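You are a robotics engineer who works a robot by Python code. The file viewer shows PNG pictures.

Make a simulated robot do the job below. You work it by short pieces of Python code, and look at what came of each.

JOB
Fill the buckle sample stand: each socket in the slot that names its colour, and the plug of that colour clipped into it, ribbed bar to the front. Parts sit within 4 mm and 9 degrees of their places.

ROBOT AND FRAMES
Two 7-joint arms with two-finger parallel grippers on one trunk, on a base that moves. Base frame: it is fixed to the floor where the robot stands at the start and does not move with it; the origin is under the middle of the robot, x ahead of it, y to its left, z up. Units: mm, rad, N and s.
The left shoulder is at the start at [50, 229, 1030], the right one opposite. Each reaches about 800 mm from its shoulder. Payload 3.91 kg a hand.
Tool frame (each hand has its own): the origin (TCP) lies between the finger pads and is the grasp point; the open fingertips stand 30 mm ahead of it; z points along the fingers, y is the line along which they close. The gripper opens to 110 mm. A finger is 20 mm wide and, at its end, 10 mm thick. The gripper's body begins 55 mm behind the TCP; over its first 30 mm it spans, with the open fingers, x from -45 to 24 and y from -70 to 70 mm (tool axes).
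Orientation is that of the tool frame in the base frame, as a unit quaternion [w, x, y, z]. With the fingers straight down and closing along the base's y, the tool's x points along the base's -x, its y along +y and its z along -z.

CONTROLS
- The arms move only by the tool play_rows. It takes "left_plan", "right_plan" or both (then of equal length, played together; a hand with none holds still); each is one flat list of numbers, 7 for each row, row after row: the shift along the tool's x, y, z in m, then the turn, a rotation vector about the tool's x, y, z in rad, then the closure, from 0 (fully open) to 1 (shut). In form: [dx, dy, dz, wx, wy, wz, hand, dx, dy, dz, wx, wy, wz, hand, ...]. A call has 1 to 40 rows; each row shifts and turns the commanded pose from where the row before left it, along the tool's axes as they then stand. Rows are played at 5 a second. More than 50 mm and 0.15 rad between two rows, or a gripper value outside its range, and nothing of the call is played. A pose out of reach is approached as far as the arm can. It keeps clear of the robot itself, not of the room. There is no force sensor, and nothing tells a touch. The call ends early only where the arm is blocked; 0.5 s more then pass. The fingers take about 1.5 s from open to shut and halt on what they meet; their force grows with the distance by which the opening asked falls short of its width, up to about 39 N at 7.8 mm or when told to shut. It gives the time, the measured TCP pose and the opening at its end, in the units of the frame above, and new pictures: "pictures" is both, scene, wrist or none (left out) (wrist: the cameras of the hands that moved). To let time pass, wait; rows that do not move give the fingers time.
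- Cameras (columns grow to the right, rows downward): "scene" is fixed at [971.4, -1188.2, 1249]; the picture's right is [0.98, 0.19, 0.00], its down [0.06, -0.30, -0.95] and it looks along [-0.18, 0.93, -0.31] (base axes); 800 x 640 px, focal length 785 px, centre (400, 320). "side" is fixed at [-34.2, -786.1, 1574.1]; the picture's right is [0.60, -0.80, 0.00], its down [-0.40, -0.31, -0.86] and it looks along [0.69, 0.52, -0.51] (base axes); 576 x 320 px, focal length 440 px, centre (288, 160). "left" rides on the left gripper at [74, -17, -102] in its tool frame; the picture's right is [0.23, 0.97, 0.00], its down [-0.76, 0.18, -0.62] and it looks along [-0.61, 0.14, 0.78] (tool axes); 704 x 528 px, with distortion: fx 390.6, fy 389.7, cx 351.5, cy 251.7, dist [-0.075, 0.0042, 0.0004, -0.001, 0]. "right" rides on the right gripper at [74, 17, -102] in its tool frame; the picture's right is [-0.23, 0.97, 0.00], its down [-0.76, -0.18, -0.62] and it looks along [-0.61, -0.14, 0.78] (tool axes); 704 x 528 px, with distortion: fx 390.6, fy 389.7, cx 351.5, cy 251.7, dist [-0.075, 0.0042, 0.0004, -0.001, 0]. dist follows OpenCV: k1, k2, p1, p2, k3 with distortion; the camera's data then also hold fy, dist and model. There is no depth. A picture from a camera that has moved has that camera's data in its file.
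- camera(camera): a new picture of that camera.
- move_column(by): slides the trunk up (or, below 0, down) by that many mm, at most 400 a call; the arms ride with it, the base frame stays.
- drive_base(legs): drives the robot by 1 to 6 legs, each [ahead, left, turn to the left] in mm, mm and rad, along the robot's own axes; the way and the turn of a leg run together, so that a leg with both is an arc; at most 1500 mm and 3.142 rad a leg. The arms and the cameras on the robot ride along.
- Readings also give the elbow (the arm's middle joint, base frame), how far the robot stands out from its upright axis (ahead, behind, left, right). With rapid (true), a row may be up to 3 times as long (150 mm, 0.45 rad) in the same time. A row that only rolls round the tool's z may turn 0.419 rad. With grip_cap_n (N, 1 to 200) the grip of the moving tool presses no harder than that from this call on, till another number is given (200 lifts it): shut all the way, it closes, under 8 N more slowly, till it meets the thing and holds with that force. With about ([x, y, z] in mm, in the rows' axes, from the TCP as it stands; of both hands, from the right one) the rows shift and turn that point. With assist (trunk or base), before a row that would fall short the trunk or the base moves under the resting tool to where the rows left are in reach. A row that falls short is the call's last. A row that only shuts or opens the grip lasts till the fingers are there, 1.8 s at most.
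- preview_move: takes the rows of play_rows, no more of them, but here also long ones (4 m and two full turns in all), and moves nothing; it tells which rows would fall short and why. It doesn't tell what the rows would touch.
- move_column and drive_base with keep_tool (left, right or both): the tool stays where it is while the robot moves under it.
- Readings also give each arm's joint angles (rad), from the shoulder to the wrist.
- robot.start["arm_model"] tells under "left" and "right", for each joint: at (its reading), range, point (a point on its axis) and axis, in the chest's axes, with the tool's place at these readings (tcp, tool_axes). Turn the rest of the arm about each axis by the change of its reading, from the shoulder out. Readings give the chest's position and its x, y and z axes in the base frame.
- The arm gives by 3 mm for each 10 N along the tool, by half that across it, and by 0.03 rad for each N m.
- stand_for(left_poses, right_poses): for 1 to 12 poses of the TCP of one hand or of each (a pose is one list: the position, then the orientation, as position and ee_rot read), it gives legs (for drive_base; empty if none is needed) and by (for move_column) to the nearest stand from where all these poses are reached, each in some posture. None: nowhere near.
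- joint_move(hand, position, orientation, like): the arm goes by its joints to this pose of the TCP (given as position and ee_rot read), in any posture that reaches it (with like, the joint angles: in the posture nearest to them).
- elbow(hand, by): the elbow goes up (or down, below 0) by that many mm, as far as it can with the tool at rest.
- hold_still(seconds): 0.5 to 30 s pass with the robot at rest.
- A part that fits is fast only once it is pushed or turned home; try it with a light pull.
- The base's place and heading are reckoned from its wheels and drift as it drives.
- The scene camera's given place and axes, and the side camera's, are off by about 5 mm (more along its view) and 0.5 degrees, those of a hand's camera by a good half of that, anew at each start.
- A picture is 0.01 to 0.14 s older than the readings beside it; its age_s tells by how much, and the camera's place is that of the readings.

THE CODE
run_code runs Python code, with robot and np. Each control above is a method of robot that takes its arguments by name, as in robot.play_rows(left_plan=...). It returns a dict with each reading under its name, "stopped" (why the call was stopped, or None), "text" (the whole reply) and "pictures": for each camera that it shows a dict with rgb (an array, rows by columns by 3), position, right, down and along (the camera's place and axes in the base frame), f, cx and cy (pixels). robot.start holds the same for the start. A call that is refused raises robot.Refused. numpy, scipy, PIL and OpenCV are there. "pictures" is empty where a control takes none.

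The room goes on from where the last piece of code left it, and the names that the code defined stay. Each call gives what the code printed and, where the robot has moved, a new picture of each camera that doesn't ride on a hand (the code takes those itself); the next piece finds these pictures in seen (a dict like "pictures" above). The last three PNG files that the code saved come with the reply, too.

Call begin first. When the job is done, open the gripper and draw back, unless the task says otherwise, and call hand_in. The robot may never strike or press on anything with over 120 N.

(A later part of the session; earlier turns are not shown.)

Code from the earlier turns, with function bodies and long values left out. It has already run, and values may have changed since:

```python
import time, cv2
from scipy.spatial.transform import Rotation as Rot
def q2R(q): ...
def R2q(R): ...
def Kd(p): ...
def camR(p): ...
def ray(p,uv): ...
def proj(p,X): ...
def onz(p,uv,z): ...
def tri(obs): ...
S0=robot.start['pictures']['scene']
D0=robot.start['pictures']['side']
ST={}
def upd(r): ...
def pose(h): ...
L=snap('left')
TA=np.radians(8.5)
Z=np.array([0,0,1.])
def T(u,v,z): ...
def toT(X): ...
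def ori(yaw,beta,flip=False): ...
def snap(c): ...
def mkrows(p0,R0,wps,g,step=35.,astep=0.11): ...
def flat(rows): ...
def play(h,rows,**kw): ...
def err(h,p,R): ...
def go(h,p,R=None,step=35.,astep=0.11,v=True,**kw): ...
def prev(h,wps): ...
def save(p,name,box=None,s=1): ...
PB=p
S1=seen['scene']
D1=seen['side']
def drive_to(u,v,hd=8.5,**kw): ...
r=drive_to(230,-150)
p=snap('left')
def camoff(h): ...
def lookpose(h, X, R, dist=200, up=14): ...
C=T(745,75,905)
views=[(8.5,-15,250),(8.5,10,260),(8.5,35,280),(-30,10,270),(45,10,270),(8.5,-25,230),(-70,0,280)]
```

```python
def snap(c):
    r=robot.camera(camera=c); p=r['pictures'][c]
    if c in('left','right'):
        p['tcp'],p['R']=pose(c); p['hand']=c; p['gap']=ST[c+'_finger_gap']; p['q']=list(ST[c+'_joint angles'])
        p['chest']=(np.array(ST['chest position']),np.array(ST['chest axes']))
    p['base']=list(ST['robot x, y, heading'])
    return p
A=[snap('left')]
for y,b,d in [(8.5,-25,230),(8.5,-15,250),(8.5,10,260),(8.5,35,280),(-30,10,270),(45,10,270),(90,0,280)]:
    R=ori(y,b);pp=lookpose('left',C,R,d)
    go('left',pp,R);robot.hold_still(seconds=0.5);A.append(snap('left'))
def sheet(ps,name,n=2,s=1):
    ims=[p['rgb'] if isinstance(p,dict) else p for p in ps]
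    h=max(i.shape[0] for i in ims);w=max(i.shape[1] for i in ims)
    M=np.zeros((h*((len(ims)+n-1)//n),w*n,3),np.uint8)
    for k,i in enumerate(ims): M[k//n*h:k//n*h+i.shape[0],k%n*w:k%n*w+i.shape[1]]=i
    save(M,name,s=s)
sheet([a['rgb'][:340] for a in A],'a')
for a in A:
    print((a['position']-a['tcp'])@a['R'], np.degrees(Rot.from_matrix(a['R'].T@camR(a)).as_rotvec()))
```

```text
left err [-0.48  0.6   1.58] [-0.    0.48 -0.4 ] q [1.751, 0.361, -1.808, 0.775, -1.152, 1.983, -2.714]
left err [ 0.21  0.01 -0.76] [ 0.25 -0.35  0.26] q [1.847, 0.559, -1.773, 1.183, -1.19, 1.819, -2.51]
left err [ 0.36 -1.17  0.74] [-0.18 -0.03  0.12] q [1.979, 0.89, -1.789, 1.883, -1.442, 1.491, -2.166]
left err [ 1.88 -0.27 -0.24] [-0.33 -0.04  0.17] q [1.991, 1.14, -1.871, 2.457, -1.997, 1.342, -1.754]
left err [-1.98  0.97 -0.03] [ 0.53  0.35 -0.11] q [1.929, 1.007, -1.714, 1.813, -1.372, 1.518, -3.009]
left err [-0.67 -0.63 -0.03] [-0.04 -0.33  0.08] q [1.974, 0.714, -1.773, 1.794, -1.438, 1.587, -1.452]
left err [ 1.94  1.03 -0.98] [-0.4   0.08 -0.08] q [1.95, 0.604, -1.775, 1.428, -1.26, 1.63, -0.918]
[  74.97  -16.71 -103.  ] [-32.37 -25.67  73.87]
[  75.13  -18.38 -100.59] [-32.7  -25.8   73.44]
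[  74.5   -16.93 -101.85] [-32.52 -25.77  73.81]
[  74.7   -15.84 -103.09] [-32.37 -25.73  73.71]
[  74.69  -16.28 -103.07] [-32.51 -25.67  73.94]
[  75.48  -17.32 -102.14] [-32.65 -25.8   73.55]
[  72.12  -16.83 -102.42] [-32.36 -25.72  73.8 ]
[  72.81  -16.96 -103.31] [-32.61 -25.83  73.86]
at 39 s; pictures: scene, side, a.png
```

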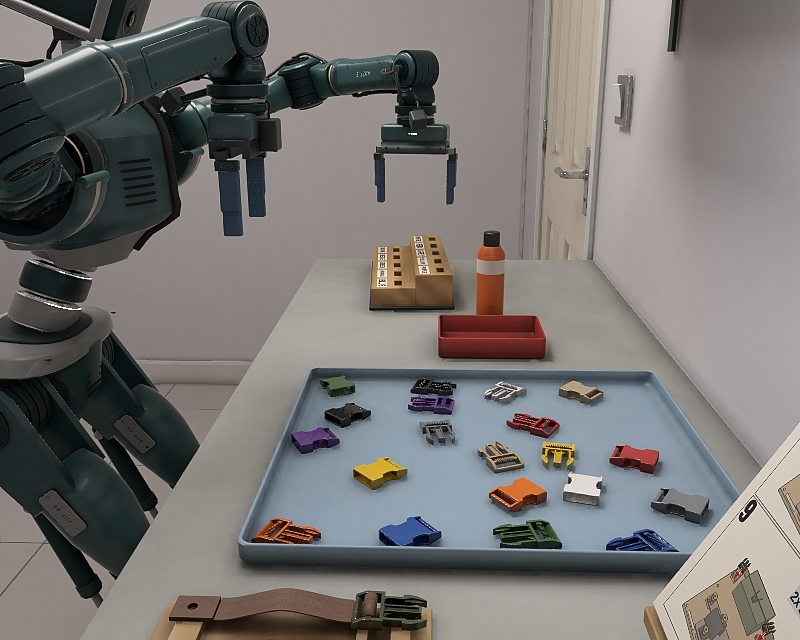

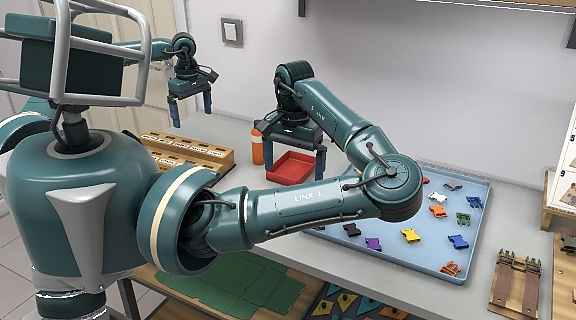

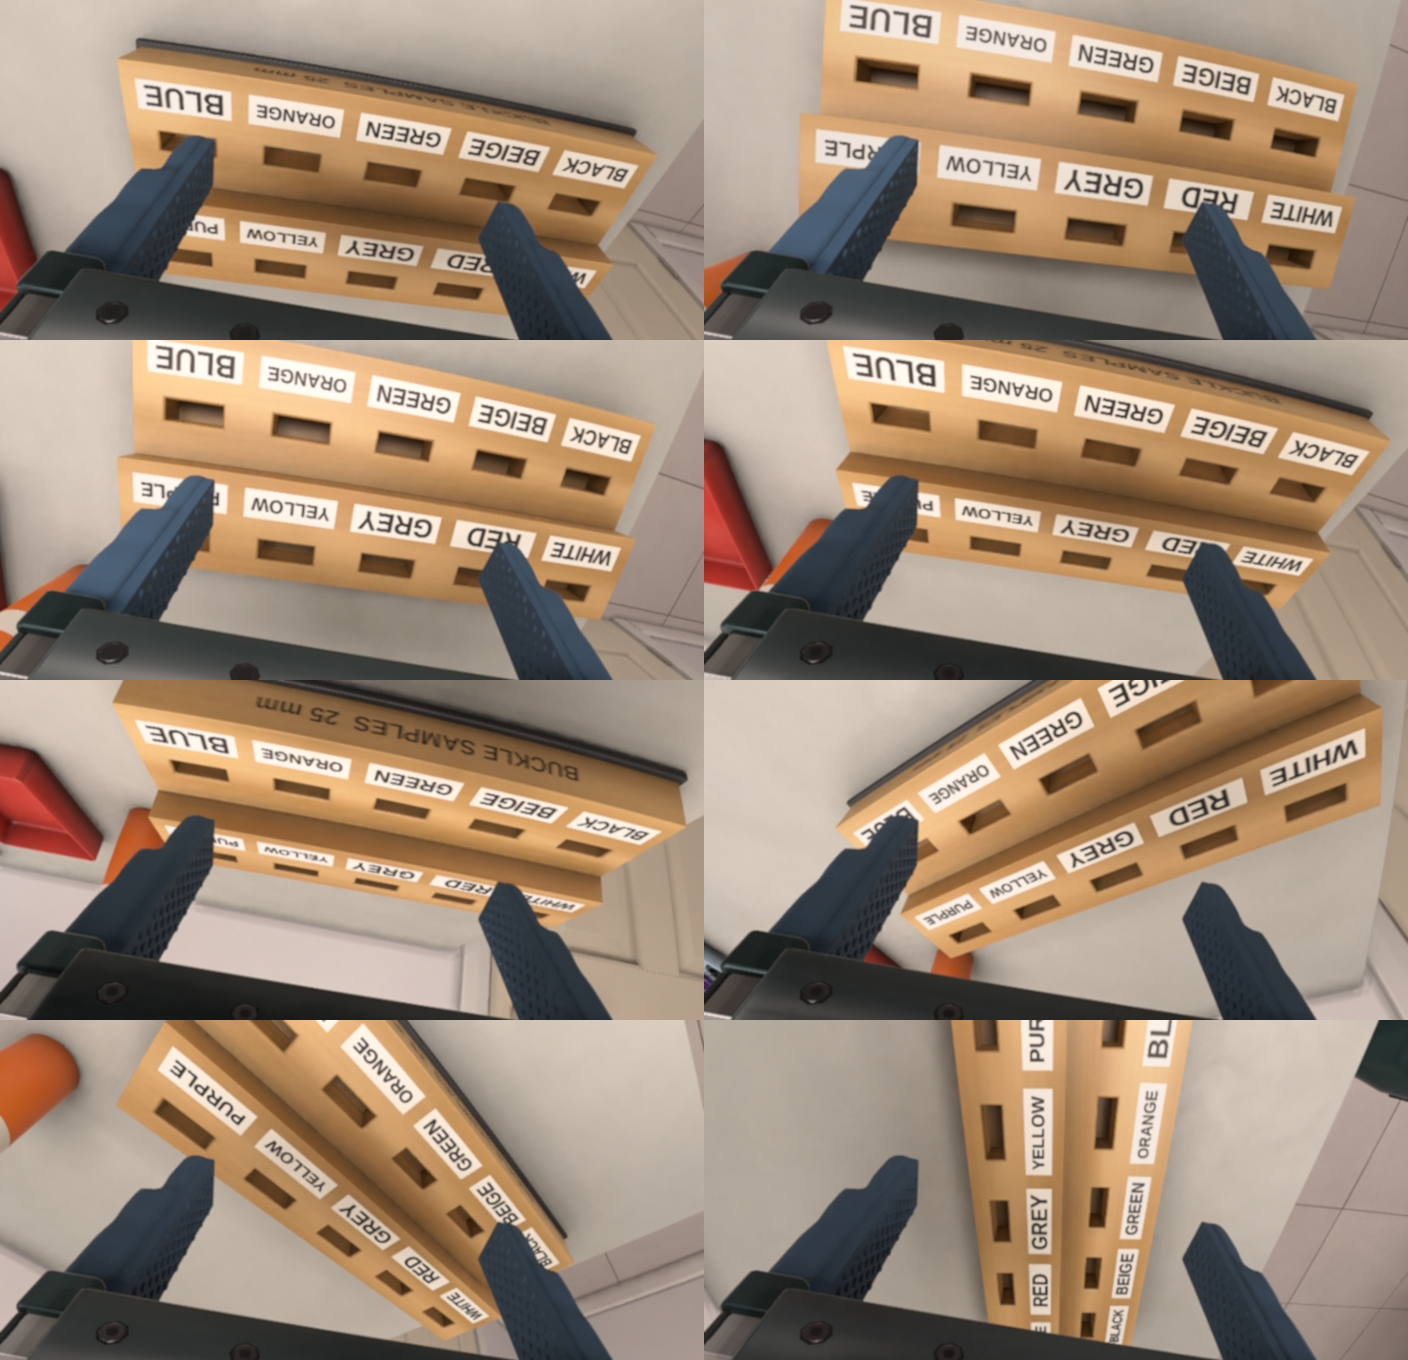

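```python
h2=lambda *a:(np.array(a,float)+.5)/2-.5
g,_=tri([(A[0],h2(785.5,349.5)),(A[2],(404,106)),(A[4],(401,128))]);print(toT(g),_)
y,_=tri([(A[0],h2(743,560.5)),(A[2],(386,226)),(A[4],(376,204))]);print(toT(y),_)
for n,pts,z in [('gslot',[(737,324),(843,340),(834,376),(728,358)],g[2]),('glab',[(722,225),(902,256),(887,309),(713,280)],g[2]),('olab',[(498,190),(688,219),(681,275),(497,247)],g[2]),
  ('blab',[(270,157),(1276,332)],g[2]),('yslot',[(697,542),(795,554),(788,579),(693,567)],y[2]),('ylab',[(683,470),(846,491),(835,531),(677,510)],y[2]),('top',[(236,118),(1312,310),(1198,490)],g[2]),('top2',[(1223,527)],y[2]),('foot',[(274,78),(1271,258)],852)]:
    print(n,toT(onz(A[0],h2(*pts),z)).tolist().__repr__()[:0],np.round(toT(onz(A[0],h2(*pts),z)),1).tolist())
```

```text
[709.5  104.3  899.19] [array([-0.5,  0.7]), array([-0.4, -0.6]), array([ 0.9, -0.2])]
[780.93 108.6  920.86] [array([-0.3,  1. ]), array([-0.2, -0.7]), array([ 0.5, -0.4])]
gslot  [[704.0, 87.4, 899.2], [701.6, 121.0, 899.2], [714.4, 122.4, 899.2], [716.0, 87.6, 899.2]]
glab  [[675.1, 75.6, 899.2], [671.7, 129.0, 899.2], [688.5, 130.7, 899.2], [691.8, 76.9, 899.2]]
olab  [[679.3, 12.4, 899.2], [675.6, 65.8, 899.2], [692.4, 67.3, 899.2], [695.8, 13.4, 899.2]]
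blab  [[683.0, -50.8, 899.2], [664.5, 256.7, 899.2]]
yslot  [[775.2, 91.1, 920.9], [773.0, 125.3, 920.9], [785.0, 126.4, 920.9], [786.9, 92.3, 920.9]]
ylab  [[746.7, 80.1, 920.9], [742.9, 133.3, 920.9], [759.9, 135.4, 920.9], [763.1, 81.6, 920.9]]
top  [[674.1, -59.4, 899.2], [654.7, 263.7, 899.2], [727.4, 269.7, 899.2]]
top2  [[727.4, 267.7, 920.9]]
foot  [[674.2, -70.0, 852.0], [652.1, 278.4, 852.0]]
at 39 s; pictures: none, as the robot has not moved
```

```python
from scipy.optimize import least_squares
from scipy.ndimage import map_coordinates, gaussian_filter
def rv(w): return Rot.from_rotvec(w).as_matrix()
def Rz(a): return rv([0,0,a])
def pcam(p,Y):
    K,d=Kd(p);x=Y[...,0]/Y[...,2];y=Y[...,1]/Y[...,2];r2=x*x+y*y
    k=1+d[0]*r2+d[1]*r2*r2
    xd=x*k+2*d[2]*x*y+d[3]*(r2+2*x*x);yd=y*k+d[2]*(r2+2*y*y)+2*d[3]*x*y
    return np.stack([K[0,0]*xd+K[0,2],K[1,1]*yd+K[1,2]],-1)
# stand geometry: pitch,row,step,slot_w,slot_d,lab_off,lab_w,lab_d
SG=np.array([63.,71.5,22.,34.,12.,-27.5,54.,17.])
def stand_samples(G):
    P=[];N=[];Kind=[]
    for row in (0,1):
        for i in range(-2,3):
            c=np.array([row*G[1],i*G[0],row*G[2]])
            for kind,cc,w,d in ((0,c,G[3],G[4]),(1,c+[G[5],0,0],G[6],G[7])):
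                for s in (-1,1):
                    for t in np.linspace(-.4,.4,7):
                        P.append(cc+[s*d/2,t*w,0]);N.append([s,0,0]);Kind.append(kind)
                    for t in (-.25,0,.25):
                        P.append(cc+[t*d,s*w/2,0]);N.append([0,s,0]);Kind.append(kind)
    return np.array(P),np.array(N,float),np.array(Kind)
def samp(img,uv): return map_coordinates(img,[uv[...,1],uv[...,0]],order=1,mode='nearest')
def lin(rgb): return (rgb/255.)**2.2
def stand_edges(p,Rcs,tcs,G,rng=5,mask=None):
    """Rcs,tcs: stand->camera. returns idx, found uv, normal"""
    P,N,Kd_=stand_samples(G)
    Y=P@Rcs.T+tcs;uv=pcam(p,Y)
    Tn=np.cross(N,Z);t2=pcam(p,(P+.5*Tn)@Rcs.T+tcs)-uv;t2/=np.linalg.norm(t2,axis=1)[:,None]
    n2=np.c_[t2[:,1],-t2[:,0]];o=pcam(p,(P+.5*N)@Rcs.T+tcs)-uv;n2*=np.sign((n2*o).sum(1))[:,None]
    if 'sm' not in p: p['sm']=gaussian_filter(p['rgb'].astype(float),(0.7,0.7,0))
    I=p['sm'];s=np.arange(-rng-1,rng+1.01,.25)
    q=uv[:,None]+s[None,:,None]*n2[:,None]
    Rr_=samp(I[...,0],q);B=samp(I[...,2],q)
    prof=np.where(Kd_[:,None]==0,Rr_,-(B-0.75*Rr_)*1.5)
    g=prof[:,4:]-prof[:,:-4];sc=s[2:-2]
    k=g.argmax(1);ar=np.arange(len(k));gm=g[ar,k]
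    w=np.clip(g-0.6*gm[:,None],0,None)*(np.abs(sc[None]-sc[k][:,None])<2.1)
    off=(w*sc).sum(1)/(w.sum(1)+1e-9)
    f=uv+off[:,None]*n2
    out=f+3*n2;ins=f-2.5*n2
    Ro,Go,Bo=[samp(I[...,c],out) for c in range(3)];Ri,Gi,Bi=[samp(I[...,c],ins) for c in range(3)]
    ok=(gm>5)&(k>1)&(k<len(sc)-2)&(Ro>Bo*1.3)&(Ro>Go*1.08)&(Ro<Go*1.6)&(Ri>=Bi*0.93)&(Y[:,2]>20)&(f[:,0]>4)&(f[:,0]<699)&(f[:,1]>4)&(f[:,1]<400)
    ok&=np.where(Kd_==1,Bi>Bo+15,(Ri>Bi*1.25)&(Ri<Gi*2))
    if mask is not None: ok&=mask[np.clip(f[:,1].astype(int),0,527),np.clip(f[:,0].astype(int),0,703)]
    return np.where(ok)[0],f[ok],n2[ok]
def stand_fit(p,Rcs,tcs,G,rngs=(8,5,3,2.5),mask=None):
    P,N,_=stand_samples(G)
    for rng in rngs:
        idx,f,n=stand_edges(p,Rcs,tcs,G,rng,mask)
        def res(x): return ((pcam(p,P[idx]@(Rcs@rv(x[:3])).T+tcs+x[3:])-f)*n).sum(1)
        s=least_squares(res,np.zeros(6),loss='cauchy',f_scale=max(.4,rng/5),x_scale=[.01]*3+[1]*3)
        Rcs=Rcs@rv(s.x[:3]);tcs=tcs+s.x[3:]
    return Rcs,tcs,(idx,f,n),np.median(np.abs(s.fun))
SR=Rz(TA+np.radians(3.5));St=g.copy()
fits=[]
for a in A:
    Rc=camR(a);Rcs,tcs,e,m=stand_fit(a,Rc.T@SR,Rc.T@(St-a['position']),SG);fits.append([Rcs,tcs,e])
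    print(len(e[0]),round(m,2),toT(Rc@tcs+a['position']),np.degrees(Rot.from_matrix(Rc@Rcs).as_rotvec()))
```

```text
328 0.31 [708.64 104.08 900.24] [ 0.09  1.52 12.1 ]
348 0.23 [708.82 103.78 899.38] [ 0.17 -0.26 12.1 ]
356 0.19 [709.92 104.43 899.43] [ 0.41 -0.29 12.14]
360 0.31 [708.8  104.22 901.36] [ 0.15  1.44 12.28]
361 0.47 [709.01 103.71 900.71] [ 0.33  1.03 12.28]
336 0.36 [710.18 105.67 901.01] [ 0.19  1.16 12.24]
339 0.34 [709.54 103.76 900.36] [ 0.28  1.19 12.3 ]
318 0.28 [708.37 102.53 901.26] [ 0.17 -0.14 12.05]
at 39 s; pictures: none, as the robot has not moved
```

```python
def bundle(A,fits,G0,SR,St,use='cam'):
    n=len(A)
    def unpack(x):
        return x[:8],SR@rv(x[8:11]),St+x[11:14],x[14:17],x[17:20],x[20:].reshape(n,6)
    def res(x):
        G,R_,t_,mw,mt,vs=unpack(x);P,N,_=stand_samples(G);out=[]
        for a,(R0,t0,(idx,f,nn)),v in zip(A,fits,vs):
            Rcs=R0@rv(v[:3]);tcs=t0+v[3:]
            r=((pcam(a,P[idx]@Rcs.T+tcs)-f)*nn).sum(1)/.3
            out.append(np.sign(r)*np.sqrt(np.log1p(r*r))*.5)
            Rc=R_@Rcs.T;pc=t_-Rc@tcs   # true camera pose
            Rg=camR(a)@rv(mw);pg=a['position']+camR(a)@mt
            out.append((pc-pg)/.5);out.append(Rot.from_matrix(Rg.T@Rc).as_rotvec()/.002)
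        out.append(mw/.006);out.append(mt/3);out.append(x[8:10]/.003)
        return np.concatenate(out)
    x0=np.r_[G0,np.zeros(12+6*n)]
    s=least_squares(res,x0,x_scale=np.r_[[1]*8,[.01]*3,[1]*3,[.01]*3,[1]*3,([.01]*3+[1]*3)*n],max_nfev=30)
    G,R_,t_,mw,mt,vs=unpack(s.x)
    for a,ft,v in zip(A,fits,vs):
        ft[0]=ft[0]@rv(v[:3]);ft[1]=ft[1]+v[3:]
        Rc=R_@ft[0].T;pc=t_-Rc@ft[1]
        print(pc-a['position']-camR(a)@mt,np.degrees(Rot.from_matrix((camR(a)@rv(mw)).T@Rc).as_rotvec()))
    return G,R_,t_,mw,mt
for it in range(2):
    SG,SR,St,mw,mt=bundle(A,fits,SG,SR,St);print(SG,toT(St),np.degrees(Rot.from_matrix(SR).as_rotvec()),np.degrees(mw),mt)
    for a,ft in zip(A,fits):
        ft[0],ft[1],ft[2],m=stand_fit(a,ft[0],ft[1],SG,(3,2.5));print(len(ft[2][0]),round(m,2),end='; ')
    print()
```

```text
[-0.02 -0.03 -0.15] [-0.07  0.03 -0.05]
[0.43 0.29 0.81] [-0.1   0.05  0.05]
[-0.19  0.03  0.76] [ 0.03 -0.03  0.04]
[ 0.38  0.16 -0.72] [-0.05 -0.04  0.06]
[-0.18  0.24 -0.15] [-0.02  0.07 -0.08]
[-0.11 -0.81 -0.07] [ 0.01 -0.01  0.13]
[-0.46 -0.1   0.18] [ 0.05  0.   -0.09]
[ 0.15  0.23 -0.68] [ 0.1  -0.1  -0.09]
[ 64.54  72.05  23.93  35.03  12.75 -27.9   54.79  17.63] [709.71 103.92 899.95] [-0.07  1.05 12.25] [-0.38 -0.15 -0.27] [-0.22  0.23 -5.49]
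329 0.11; 348 0.17; 356 0.15; 358 0.11; 360 0.3; 336 0.1; 338 0.13; 318 0.15; 
[ 0.01 -0.06 -0.07] [-0.05  0.03 -0.05]
[0.36 0.31 0.71] [-0.09  0.04  0.04]
[-0.2   0.03  0.66] [ 0.04 -0.03  0.03]
[ 0.39  0.17 -0.7 ] [-0.02 -0.04  0.05]
[-0.23  0.27 -0.06] [-0.01  0.06 -0.08]
[-0.1  -0.79 -0.11] [ 0.02 -0.04  0.05]
[-0.42 -0.12  0.16] [ 0.04  0.03 -0.02]
[ 0.18  0.18 -0.6 ] [ 0.03 -0.06 -0.06]
[ 64.42  71.8   24.29  34.94  12.76 -27.91  54.7   17.63] [709.45 103.89 899.68] [-0.12  1.55 12.28] [-0.21 -0.1  -0.26] [-0.35  0.57 -4.84]
329 0.11; 348 0.19; 356 0.15; 358 0.12; 360 0.31; 336 0.11; 338 0.13; 318 0.15;
at 39 s; pictures: none, as the robot has not moved
```

```python
def addview(h,A,fits):
    robot.hold_still(seconds=0.5);a=snap(h);Rc=camR(a)
    Rcs,tcs,e,m=stand_fit(a,Rc.T@SR,Rc.T@(St-a['position']),SG,(12,8,5,3,2.5));A.append(a);fits.append([Rcs,tcs,e]);print(len(e[0]),m)
R=ori(60,0);go('left',T(700,70,1150),R);addview('left',A,fits)
R=ori(12,0);go('left',T(650,100,1180),R);addview('left',A,fits)
R=ori(12,-10);go('left',T(745,100,975),R);addview('left',A,fits)
R=ori(12,20);go('left',T(700,160,965),R);addview('left',A,fits)
R=ori(12,60);go('left',T(660,100,1010),R);addview('left',A,fits)
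go('left',T(600,100,1060),ori(12,20))
go('right',T(720,-440,1000),ori(8.5,-15))
robot.hold_still(seconds=0.5);B=[snap('right')];save(B[0],'b',(0,0,704,330),2)
sheet([a['rgb'][:340] for a in A[8:]],'a')
```

```text
left err [-1.16 -1.8   2.2 ] [ 0.14  0.21 -0.25] q [2.086, 0.714, -1.642, 1.503, -1.194, 1.864, -1.415]
333 0.10319283084329998
left err [ 0.02  0.02 -0.7 ] [ 0.01 -0.11  0.29] q [2.267, 0.85, -1.745, 1.648, -1.08, 1.88, -2.243]
380 0.0667290994664648
left err [ 0.56 -1.12 -0.3 ] [ 0.23  0.06 -0.04] q [1.838, 0.674, -1.904, 1.339, -1.223, 1.6, -2.468]
325 0.1498740065320883
left err [ 0.84 -0.21 -0.2 ] [-0.   -0.16  0.01] q [1.927, 1.161, -1.946, 1.986, -1.738, 1.248, -2.227]
284 0.22825289048601788
left err [ 4.03  4.94 -2.5 ] [-0.78  2.04  0.01] q [1.874, 1.264, -1.979, 2.51, -2.639, 1.258, -1.59]
256 0.47674251968067616
left err [-0.43 -1.39  1.7 ] [ 0.14 -0.25 -0.09] q [2.152, 1.182, -1.768, 2.33, -1.508, 1.541, -1.948]
right err [ 0.77 -0.56 -1.3 ] [-0.06 -0.03 -0.16] q [1.784, 0.782, -1.745, 1.358, -1.276, 1.801, -2.559]
at 53 s; pictures: scene, side, b.png, a.png
```

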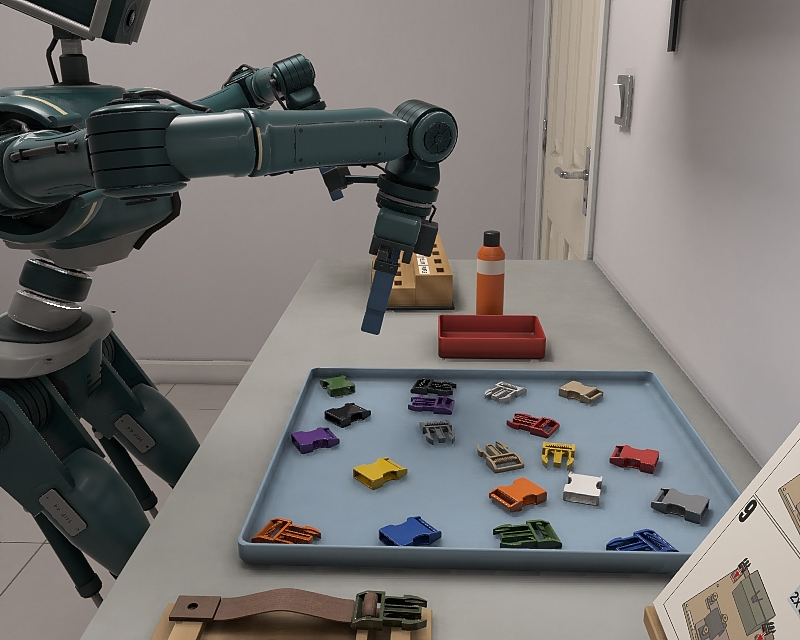

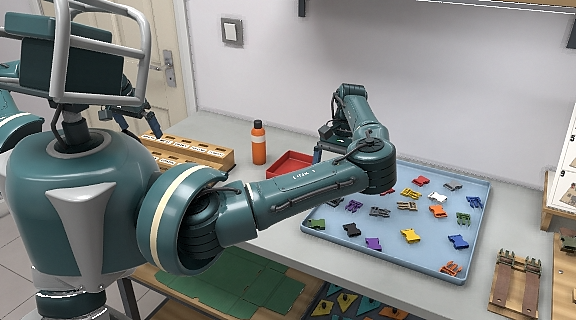

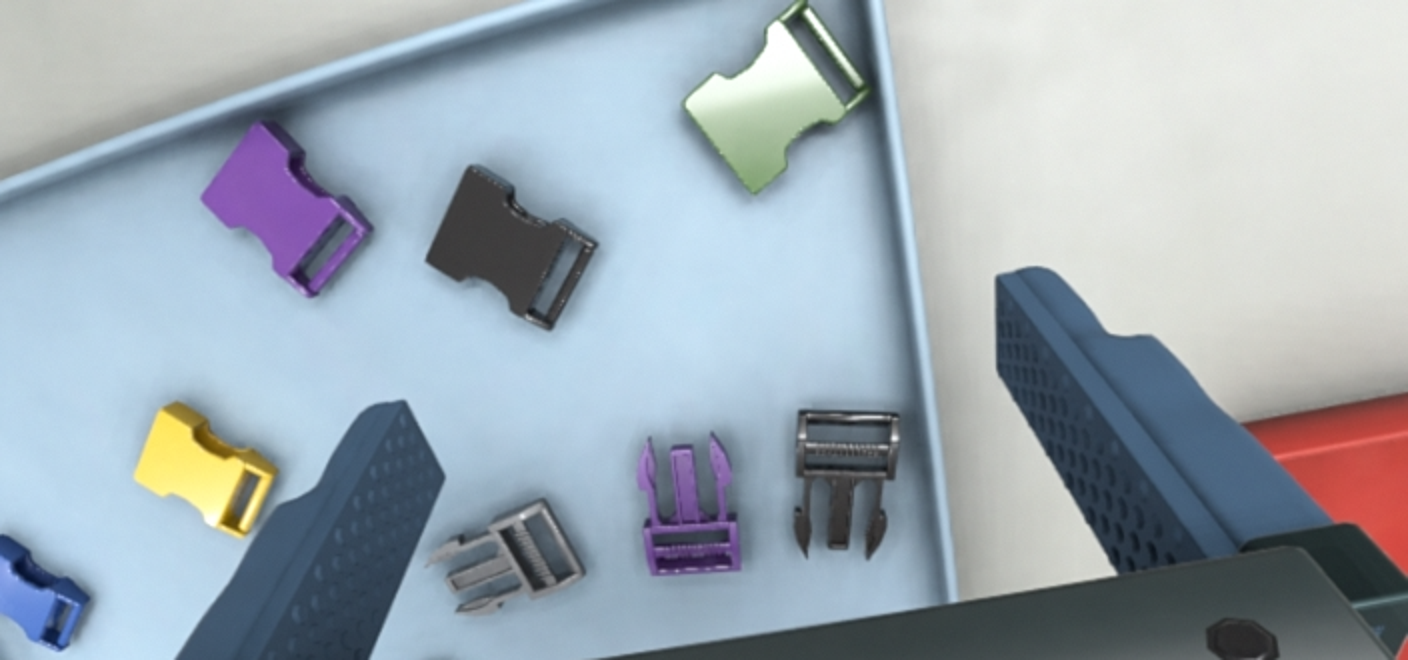

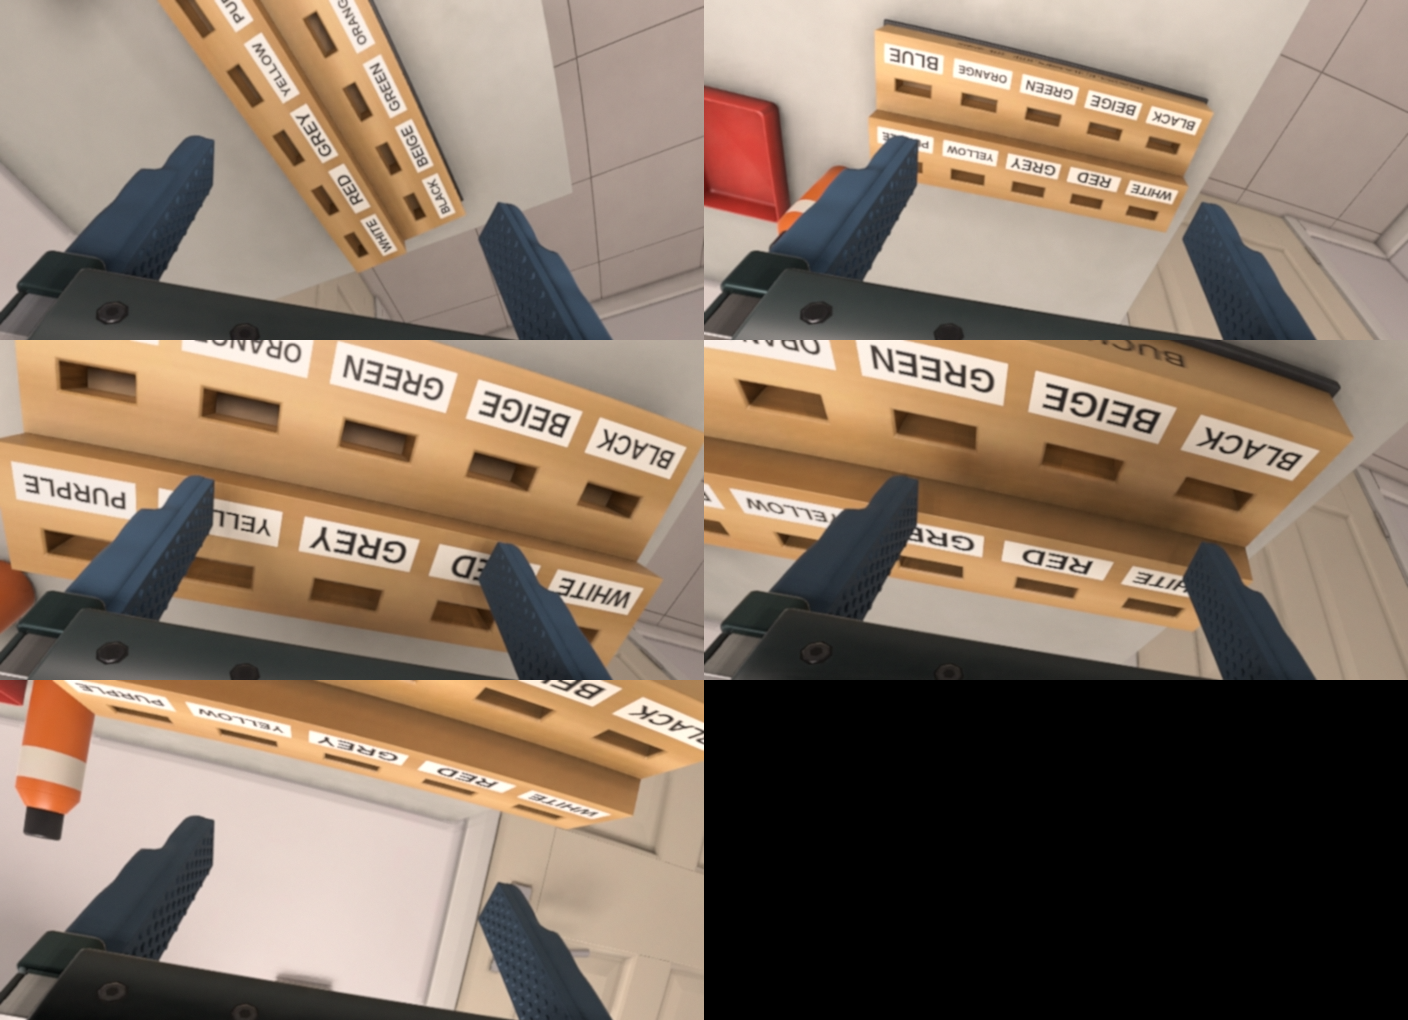

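```python
LH=[0.5]
def stand_samples(G):
    P=[];N=[];Kind=[]
    for row in (0,1):
        for i in range(-2,3):
            c=np.array([row*G[1],i*G[0],row*G[2]])
            for kind,cc,w,d in ((0,c,G[3],G[4]),(1,c+[G[5],0,G[8]],G[6],G[7])):
                for s in (-1,1):
                    for t in np.linspace(-.4,.4,7):
                        P.append(cc+[s*d/2,t*w,0]);N.append([s,0,0]);Kind.append(kind)
                    for t in (-.25,0,.25):
                        P.append(cc+[t*d,s*w/2,0]);N.append([0,s,0]);Kind.append(kind)
    return np.array(P),np.array(N,float),np.array(Kind)
SG=np.r_[SG[:8],0.5]
def bundle(A,fits,G0,SR,St,v=True):
    n=len(A);ng=len(G0)
    def unpack(x):
        y=x[ng:];return x[:ng],rv(y[0:3])@SR,St+y[3:6],y[6:9],y[9:12],y[12:].reshape(n,6)
    def res(x):
        G,R_,t_,mw,mt,vs=unpack(x);P,N,_=stand_samples(G);out=[]
        for a,(R0,t0,(idx,f,nn)),v in zip(A,fits,vs):
            Rcs=R0@rv(v[:3]);tcs=t0+v[3:]
            r=((pcam(a,P[idx]@Rcs.T+tcs)-f)*nn).sum(1)/.3
            out.append(np.sign(r)*np.sqrt(np.log1p(r*r))*.5)
            Rc=R_@Rcs.T;pc=t_-Rc@tcs
            Rg=camR(a)@rv(mw);pg=a['position']+camR(a)@mt
            out.append((pc-pg)/.3);out.append(Rot.from_matrix(Rg.T@Rc).as_rotvec()/.001)
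        out.append(mw/.006);out.append(mt/3);out.append(R_[:2,2]/.002)
        return np.concatenate(out)
    x0=np.r_[G0,np.zeros(12+6*n)]
    s=least_squares(res,x0,x_scale=np.r_[[1]*ng,[.01]*3,[1]*3,[.01]*3,[1]*3,([.01]*3+[1]*3)*n],max_nfev=20)
    G,R_,t_,mw,mt,vs=unpack(s.x)
    for a,ft,vv in zip(A,fits,vs):
        ft[0]=ft[0]@rv(vv[:3]);ft[1]=ft[1]+vv[3:]
        Rc=R_@ft[0].T;pc=t_-Rc@ft[1]
        if v: print(pc-a['position']-camR(a)@mt,np.degrees(Rot.from_matrix((camR(a)@rv(mw)).T@Rc).as_rotvec()))
    return G,R_,t_,mw,mt
for it in range(2):
    SG,SR,St,mw,mt=bundle(A,fits,SG,SR,St,it==1);print(SG,toT(St),np.degrees(Rot.from_matrix(SR).as_rotvec()),np.degrees(mw),mt)
    for a,ft in zip(A,fits):
        ft[0],ft[1],ft[2],m=stand_fit(a,ft[0],ft[1],SG,(3,2.5));print(len(ft[2][0]),round(m,2),end='; ')
    print()
save(A[10],'a',(180,20,440,140),5)
save(B[0],'b',(200,190,470,320),5)
```

```text
[ 64.42  72.45  22.31  34.87  12.59 -28.06  54.69  17.47   1.22] [709.14 103.59 899.14] [ 0.04  0.03 12.41] [-0.2   0.   -0.36] [-0.99  0.29 -4.86]
328 0.09; 348 0.13; 356 0.12; 359 0.1; 360 0.22; 336 0.1; 338 0.1; 319 0.13; 333 0.1; 380 0.07; 325 0.1; 283 0.15; 255 0.32; 
[ 0.01  0.03 -0.06] [ 0.    0.03 -0.04]
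[0.35 0.52 0.52] [-0.06  0.03  0.03]
[-0.28  0.07  0.4 ] [ 0.04 -0.01  0.03]
[ 0.31  0.22 -0.63] [ 0.02 -0.02  0.07]
[-0.44  0.28 -0.05] [-0.    0.06 -0.03]
[-0.01 -0.65 -0.14] [ 0.04 -0.08  0.03]
[-0.61 -0.07  0.05] [0.06 0.07 0.02]
[-0.11  0.09 -0.49] [ 0.03 -0.01 -0.01]
[0.23 0.56 0.33] [-0.15  0.02 -0.06]
[ 0.19 -0.25  0.43] [-0.06 -0.09  0.  ]
[-0.47 -0.24  0.1 ] [ 0.04 -0.   -0.01]
[ 0.5  -0.38  0.01] [ 0.    0.01 -0.04]
[ 0.31 -0.2  -0.46] [ 0.03 -0.02 -0.  ]
[ 64.42  72.45  22.31  34.87  12.6  -28.06  54.7   17.47   1.22] [709.13 103.59 899.13] [ 0.04  0.04 12.41] [-0.2   0.   -0.36] [-0.99  0.28 -4.86]
328 0.09; 348 0.13; 356 0.12; 359 0.1; 360 0.22; 336 0.1; 338 0.1; 319 0.13; 333 0.1; 380 0.07; 325 0.1; 283 0.15; 255 0.32;
at 53 s; pictures: a.png, b.png
```

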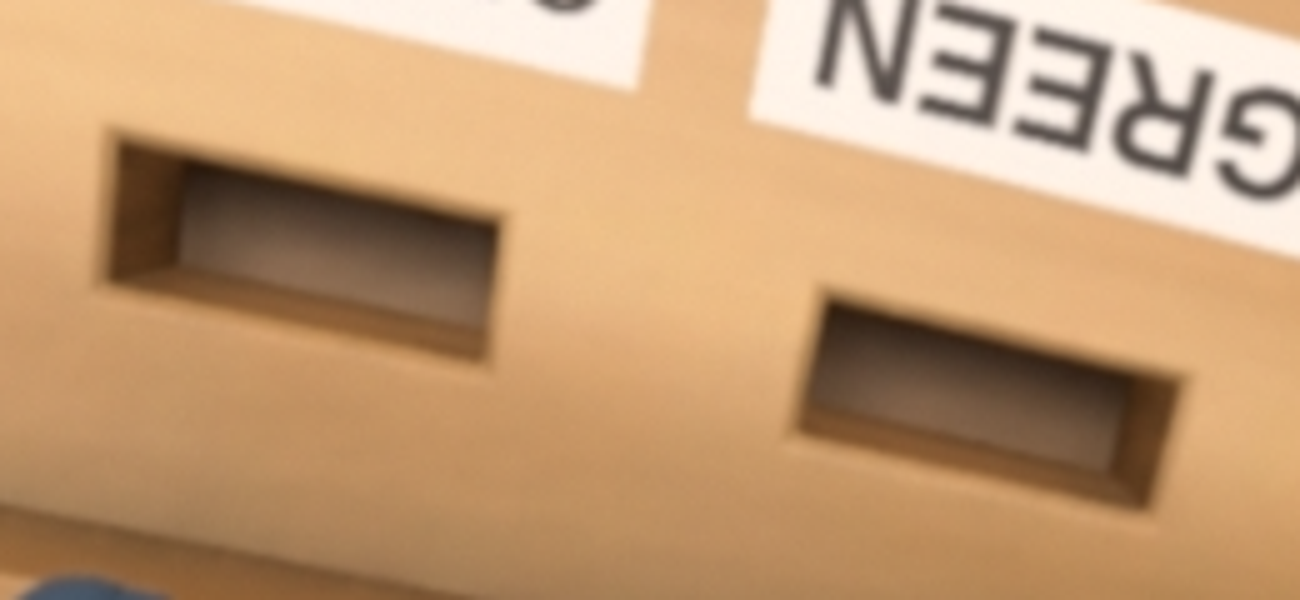

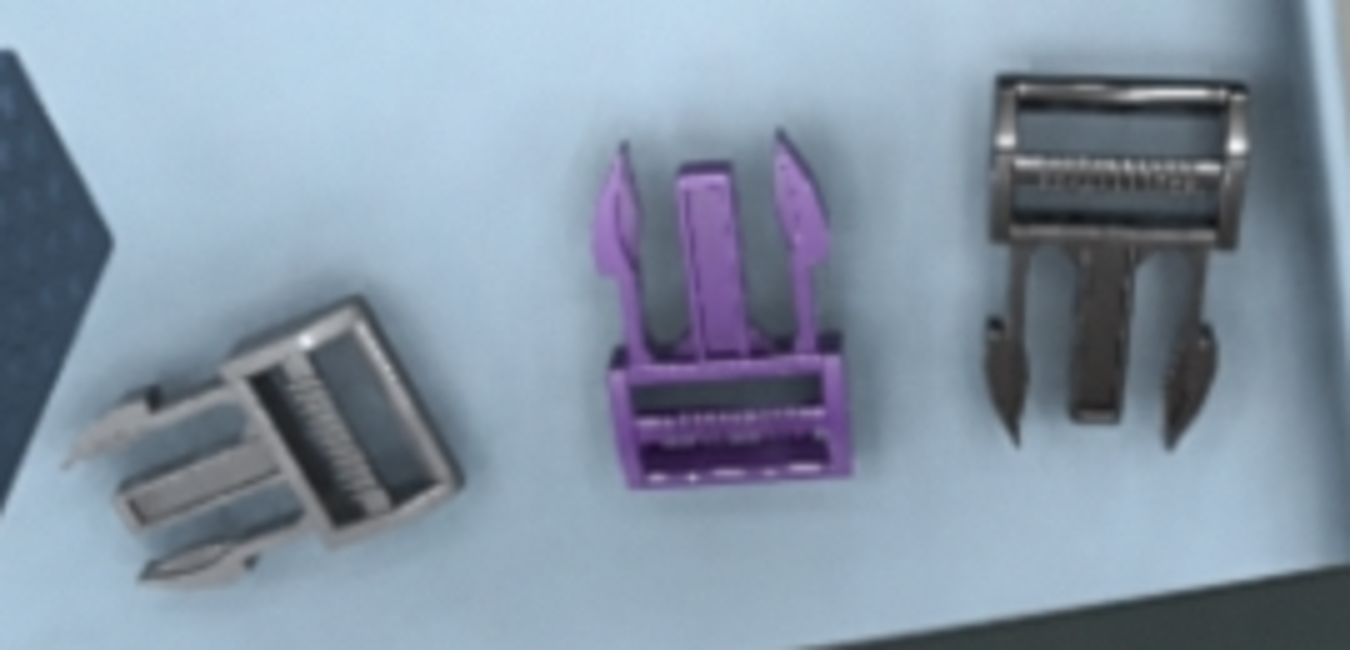

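```python
MOUNT={'left':(mw.copy(),mt.copy()),'right':(np.zeros(3),np.zeros(3))}
Rcs,tcs,_=fits[10]
for d in (12,14,16,18,20,22,24):
    P=np.array([[SG[4]/2,-SG[0]-SG[3]/2,-d],[SG[4]/2,SG[3]/2,-d]])
    print(d,((pcam(A[10],P@Rcs.T+tcs)+.5-[180,20])*5).round().tolist())
p=B[0]
for n,uv in dict(bplug=(423,238),pplug=(345,256),gplug=(255,279),bsock=(254,122),psock=(143,103)).items(): print(n,toT(onz(p,uv,862)))
Xp=onz(p,(345,256),862);Xs=onz(p,(254,122),862)
for X,y,b,d in [(Xp,8.5,-10,150),(Xp,50,20,160),(Xp,-40,20,160),(Xs,8.5,-10,150)]:
    R=ori(y,b);pp=lookpose('right',X,R,d,10);print(toT(pp),prev('right',[(pp,R)])['text'])
```

```text
12 [[144.0, 273.0], [1127.0, 492.0]]
14 [[150.0, 272.0], [1124.0, 488.0]]
16 [[156.0, 270.0], [1121.0, 485.0]]
18 [[161.0, 268.0], [1118.0, 481.0]]
20 [[167.0, 267.0], [1115.0, 478.0]]
22 [[172.0, 265.0], [1112.0, 475.0]]
24 [[178.0, 263.0], [1109.0, 472.0]]
bplug [ 782.56 -407.86  862.  ]
pplug [ 785.26 -464.59  862.  ]
gplug [ 790.44 -535.69  862.  ]
bsock [ 681.9 -500.   862. ]
psock [ 653.   -568.02  862.  ]
[ 794.22 -469.63  890.9 ] every row is in reach
[ 777.51 -477.11  898.18] right hand would fall short: row 1 (row 1: joint 7 at its end (1 is at the shoulder); short by 52.0 mm and 0.384 rad; another posture of the arm reaches the last pose; with assist the robot looks for a place from which the rows are in reach)
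[ 772.74 -456.84  898.18] every row is in reach
[ 690.85 -505.03  890.9 ] every row is in reach
at 53 s; pictures: scene, side
```

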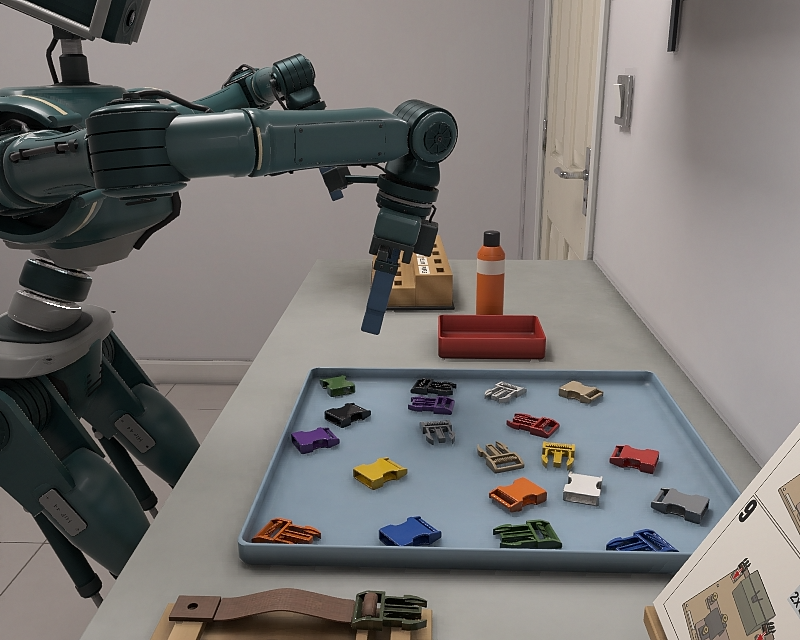

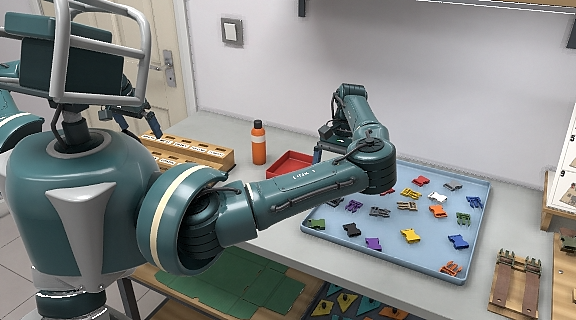

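```python
def view(h,X,y,b,d=185,up=10,zmin=922):
    R=ori(y,b)
    while True:
        pp=lookpose(h,X,R,d,up)
        if pp[2]>=zmin: break
        d+=5
    r=go(h,pp,R);robot.hold_still(seconds=0.5);return snap(h)
def crop(p,X,half=36,size=420):
    uv=proj(p,X);r=half*p['f']/np.linalg.norm(np.array(X)-p['position'])
    M=np.array([[size/2/r,0,size/2-uv[0]*size/2/r],[0,size/2/r,size/2-uv[1]*size/2/r]])
    return cv2.warpAffine(p['rgb'],M,(size,size),flags=cv2.INTER_CUBIC)
Xb=onz(B[0],(423,238),862);Xg=onz(B[0],(255,279),862)
for X,y,b in [(Xp,8.5,-10),(Xp,-40,20),(Xp,-90,0),(Xs,-90,0),(Xs,-30,10),(Xs,8.5,-20)]:
    B.append(view('right',X,y,b))
go('right',T(700,-450,1000),ori(8.5,0))
sheet([crop(p,X) for p in B[1:4] for X in (Xb,Xp,Xg)],'a',3)
sheet([crop(p,X) for p in B[4:7] for X in (Xs,onz(B[0],(143,103),862))],'b',3)
```

```text
right err [ 1.16  1.41 -0.08] [0.06 0.25 0.25] q [1.63, 0.663, -1.761, 1.045, -1.389, 1.628, -2.779]
right err [ 0.27  0.01 -0.86] [ 0.17 -0.19 -0.36] q [1.731, 0.813, -1.874, 1.686, -1.833, 1.424, -1.382]
right err [-0.96  0.44  0.77] [ 0.   -0.16  0.16] q [1.63, 0.764, -1.726, 1.281, -1.497, 1.473, -0.918]
right err [0.44 0.74 1.77] [-0.08 -0.08  0.32] q [1.728, 1.115, -1.805, 1.766, -1.524, 1.466, -0.789]
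right err [-0.46 -2.09 -1.84] [ 0.12  0.11 -0.24] q [1.758, 1.194, -1.84, 1.979, -1.719, 1.438, -1.67]
right err [-2.23  0.61  2.04] [-0.23  0.08  0.16] q [1.677, 0.918, -1.801, 1.388, -1.33, 1.759, -2.683]
right err [ 0.87  1.89 -1.8 ] [ 0.    0.   -0.01] q [1.81, 0.988, -1.705, 1.691, -1.433, 1.618, -2.443]
at 69 s; pictures: scene, side, a.png, b.png
```

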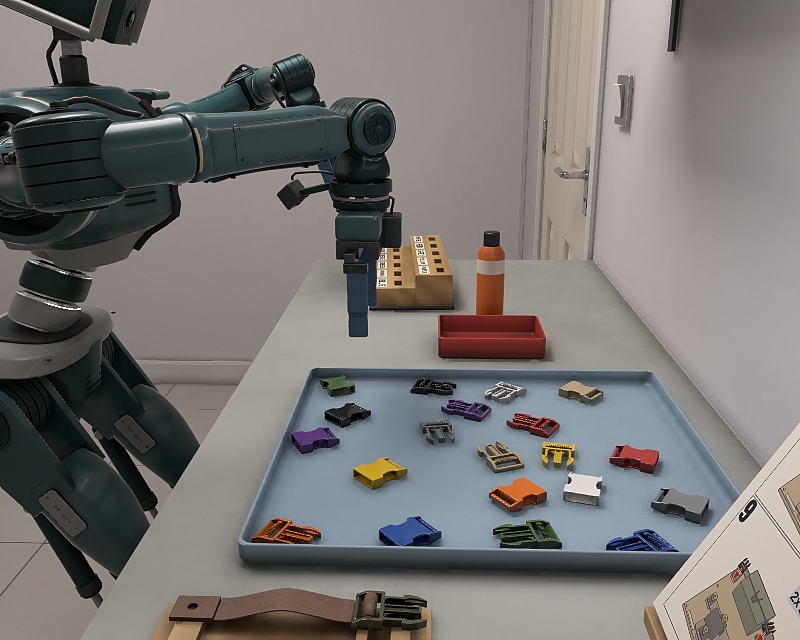

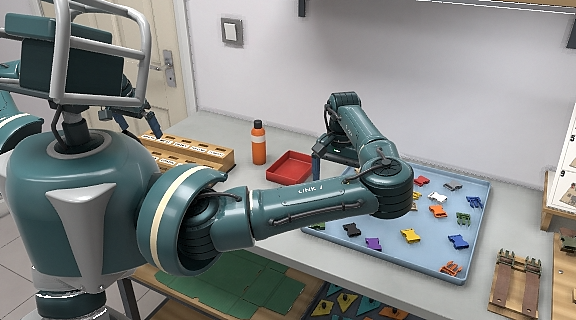

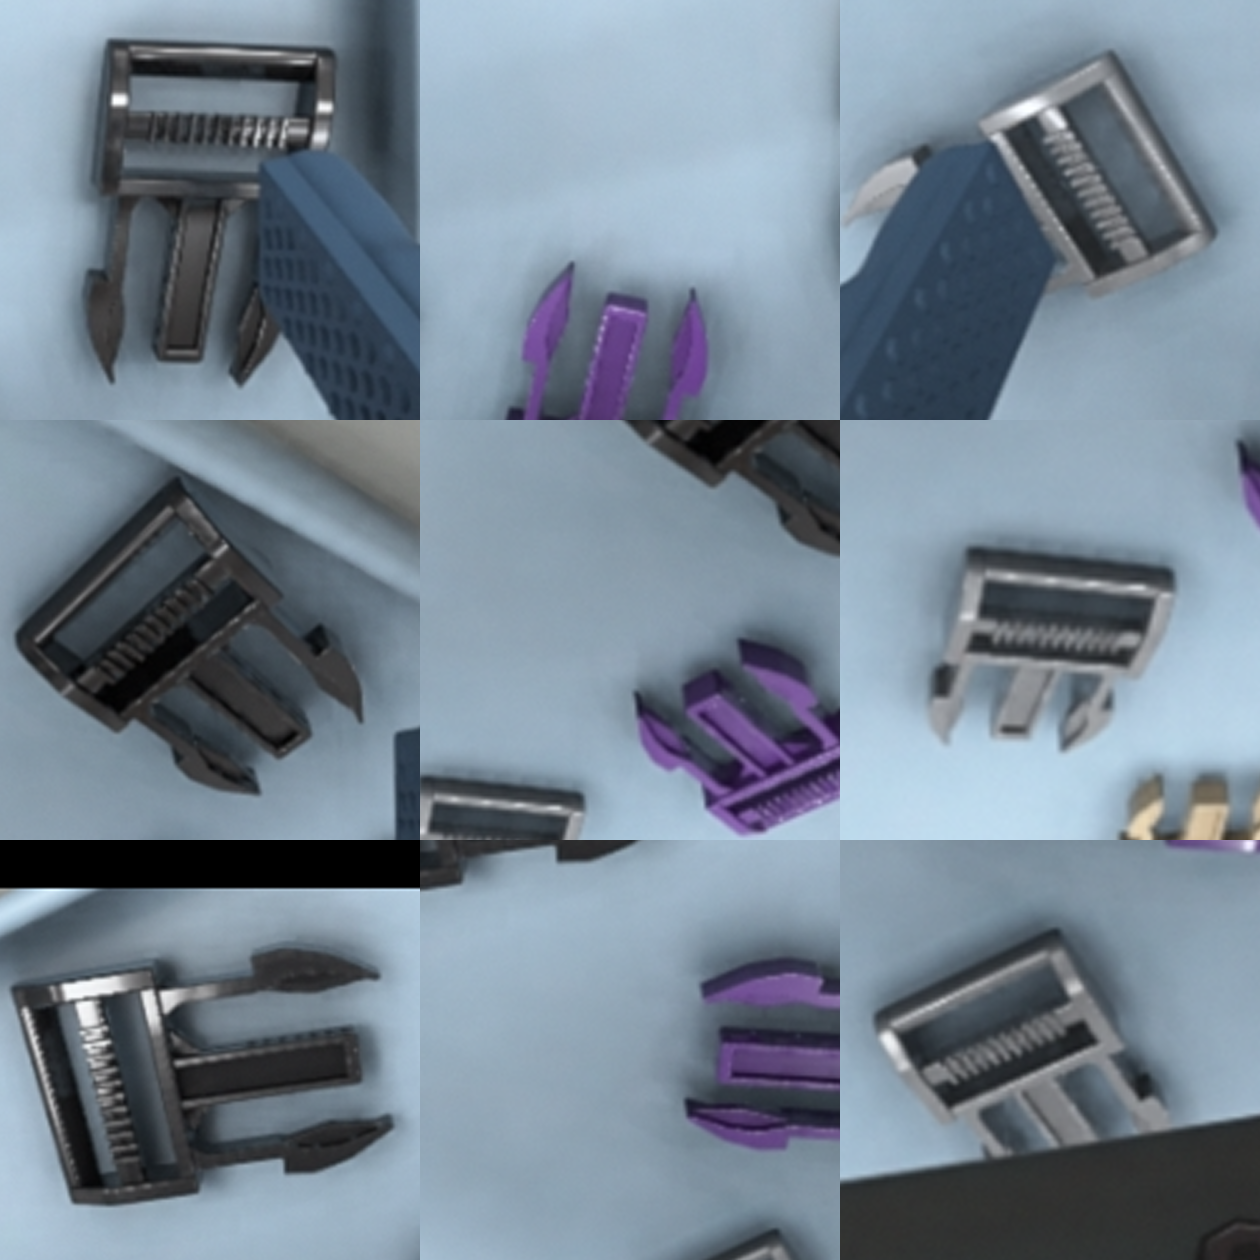

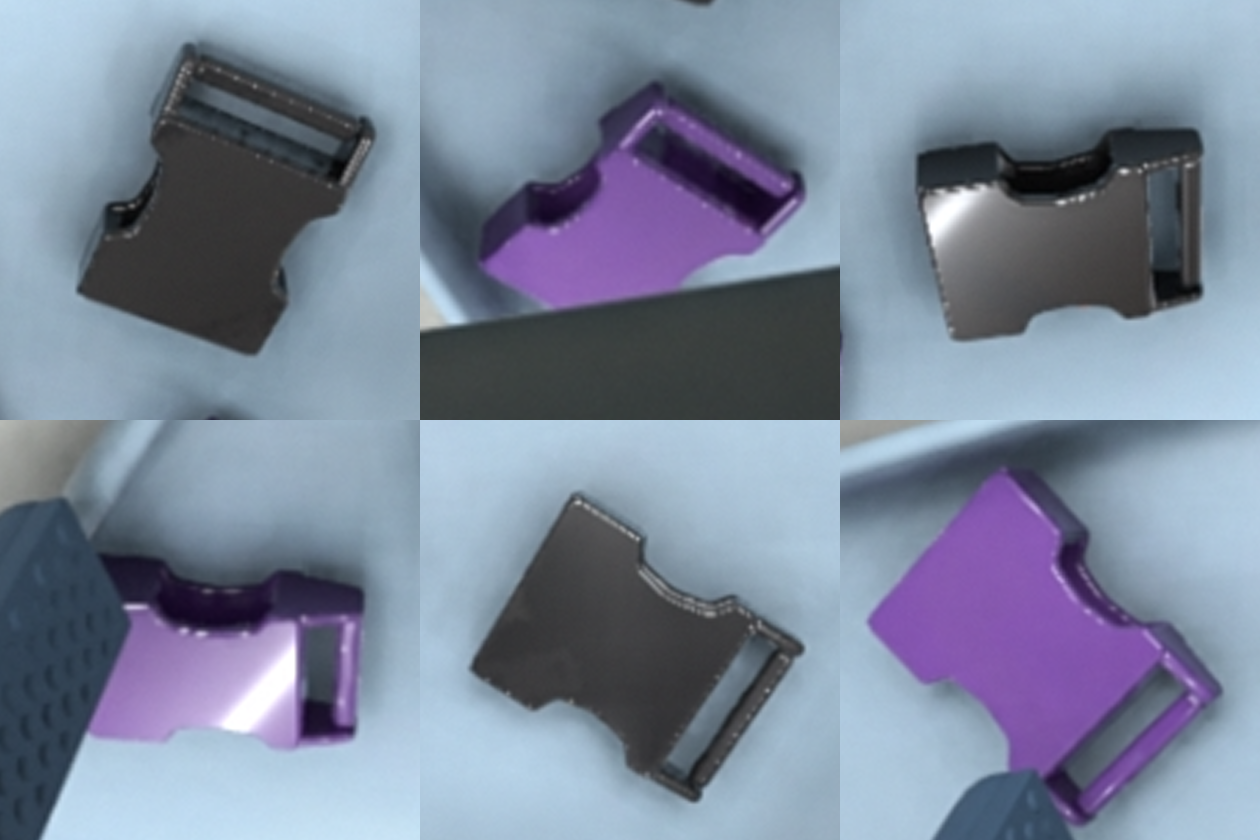

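```python
for p in B[:4]:
    tips=[p['tcp']+p['R']@np.array([sx*10,sy*60,30]) for sx in(-1,1) for sy in(-1,1)]
    print(toT(p['tcp']),'lowest tip',min(t[2] for t in tips).round(1))
print('board',toT(tri([(S0,(655,605)),(D0,(547,205))])[0]),tri([(S0,(655,605)),(D0,(547,205))])[1])
print('board up',toT(tri([(S0,(800,420)),(D0,(556,172))])[0]),tri([(S0,(800,420)),(D0,(556,172))])[1])
def baseT():
    x,y,h=ST['robot x, y, heading'];return np.array([x,y,0.]),Rz(h),np.degrees(h)
b,Rb,hd=baseT()
go('left',b+Rb@[340,300,1130],ori(hd,10))
go('right',T(650,-420,1020),ori(8.5,10))
drive_to(280,-370)
print(ST['stands out'])
C2=[]
for u,v,z,y,bb in [(760,-480,1060,8.5,-15),(760,-660,1060,8.5,-15),(860,-660,1050,8.5,0),(860,-480,1050,8.5,0)]:
    go('right',T(u,v,z),ori(y,bb));robot.hold_still(seconds=.5);C2.append(snap('right'))
sheet([a['rgb'][:330] for a in C2],'a')
```

```text
[ 720.68 -440.66  998.7 ] lowest tip 967.1
[ 784.8  -465.61  924.  ] lowest tip 892.6
[ 755.76 -432.56  924.  ] lowest tip 892.1
[ 784.01 -451.24  923.6 ] lowest tip 893.4
board [ 921.13 -909.76  934.01] [array([-1.6,  2.9]), array([-0.2, -0.8])]
board up [ 979.82 -904.93 1029.84] [array([-29. ,  46.1]), array([  1.1, -12.6])]
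left err [-2.8  -0.65 -2.6 ] [-0.16 -0.14 -0.03] q [2.3, 1.272, -1.686, 2.155, -1.197, 1.822, -2.218]
right err [ 0.56  1.11 -0.1 ] [-0.19  0.09  0.12] q [1.868, 1.107, -1.658, 2.046, -1.515, 1.567, -2.206]
base [ 250.24 -263.89] 8.250592249883853 stopped in leg 1: the robot was blocked (the scanner: something stands in the base's way); the commanded pose is now the measured one
[458.0, 295.0, 583.0, 561.0]
right err [-1.4   0.29  2.3 ] [ 0.21 -0.01  0.15] q [1.868, 0.583, -1.689, 1.248, -1.18, 1.894, -2.443]
right err [ 2.09 -1.28 -1.8 ] [-0.17  0.19 -0.04] q [1.904, 0.826, -1.801, 1.063, -1.323, 1.955, -2.906]
right err [-37.41  -7.87   4.2 ] [-1.09  5.32 -0.23] q [1.81, 0.7, -1.637, 0.822, -1.489, 1.857, -3.016]
right err [-2.4   1.21  0.5 ] [-0.01  0.11 -0.24] q [1.775, 0.415, -1.576, 0.897, -1.47, 1.749, -2.649]
at 84 s; pictures: scene, side, a.png
```

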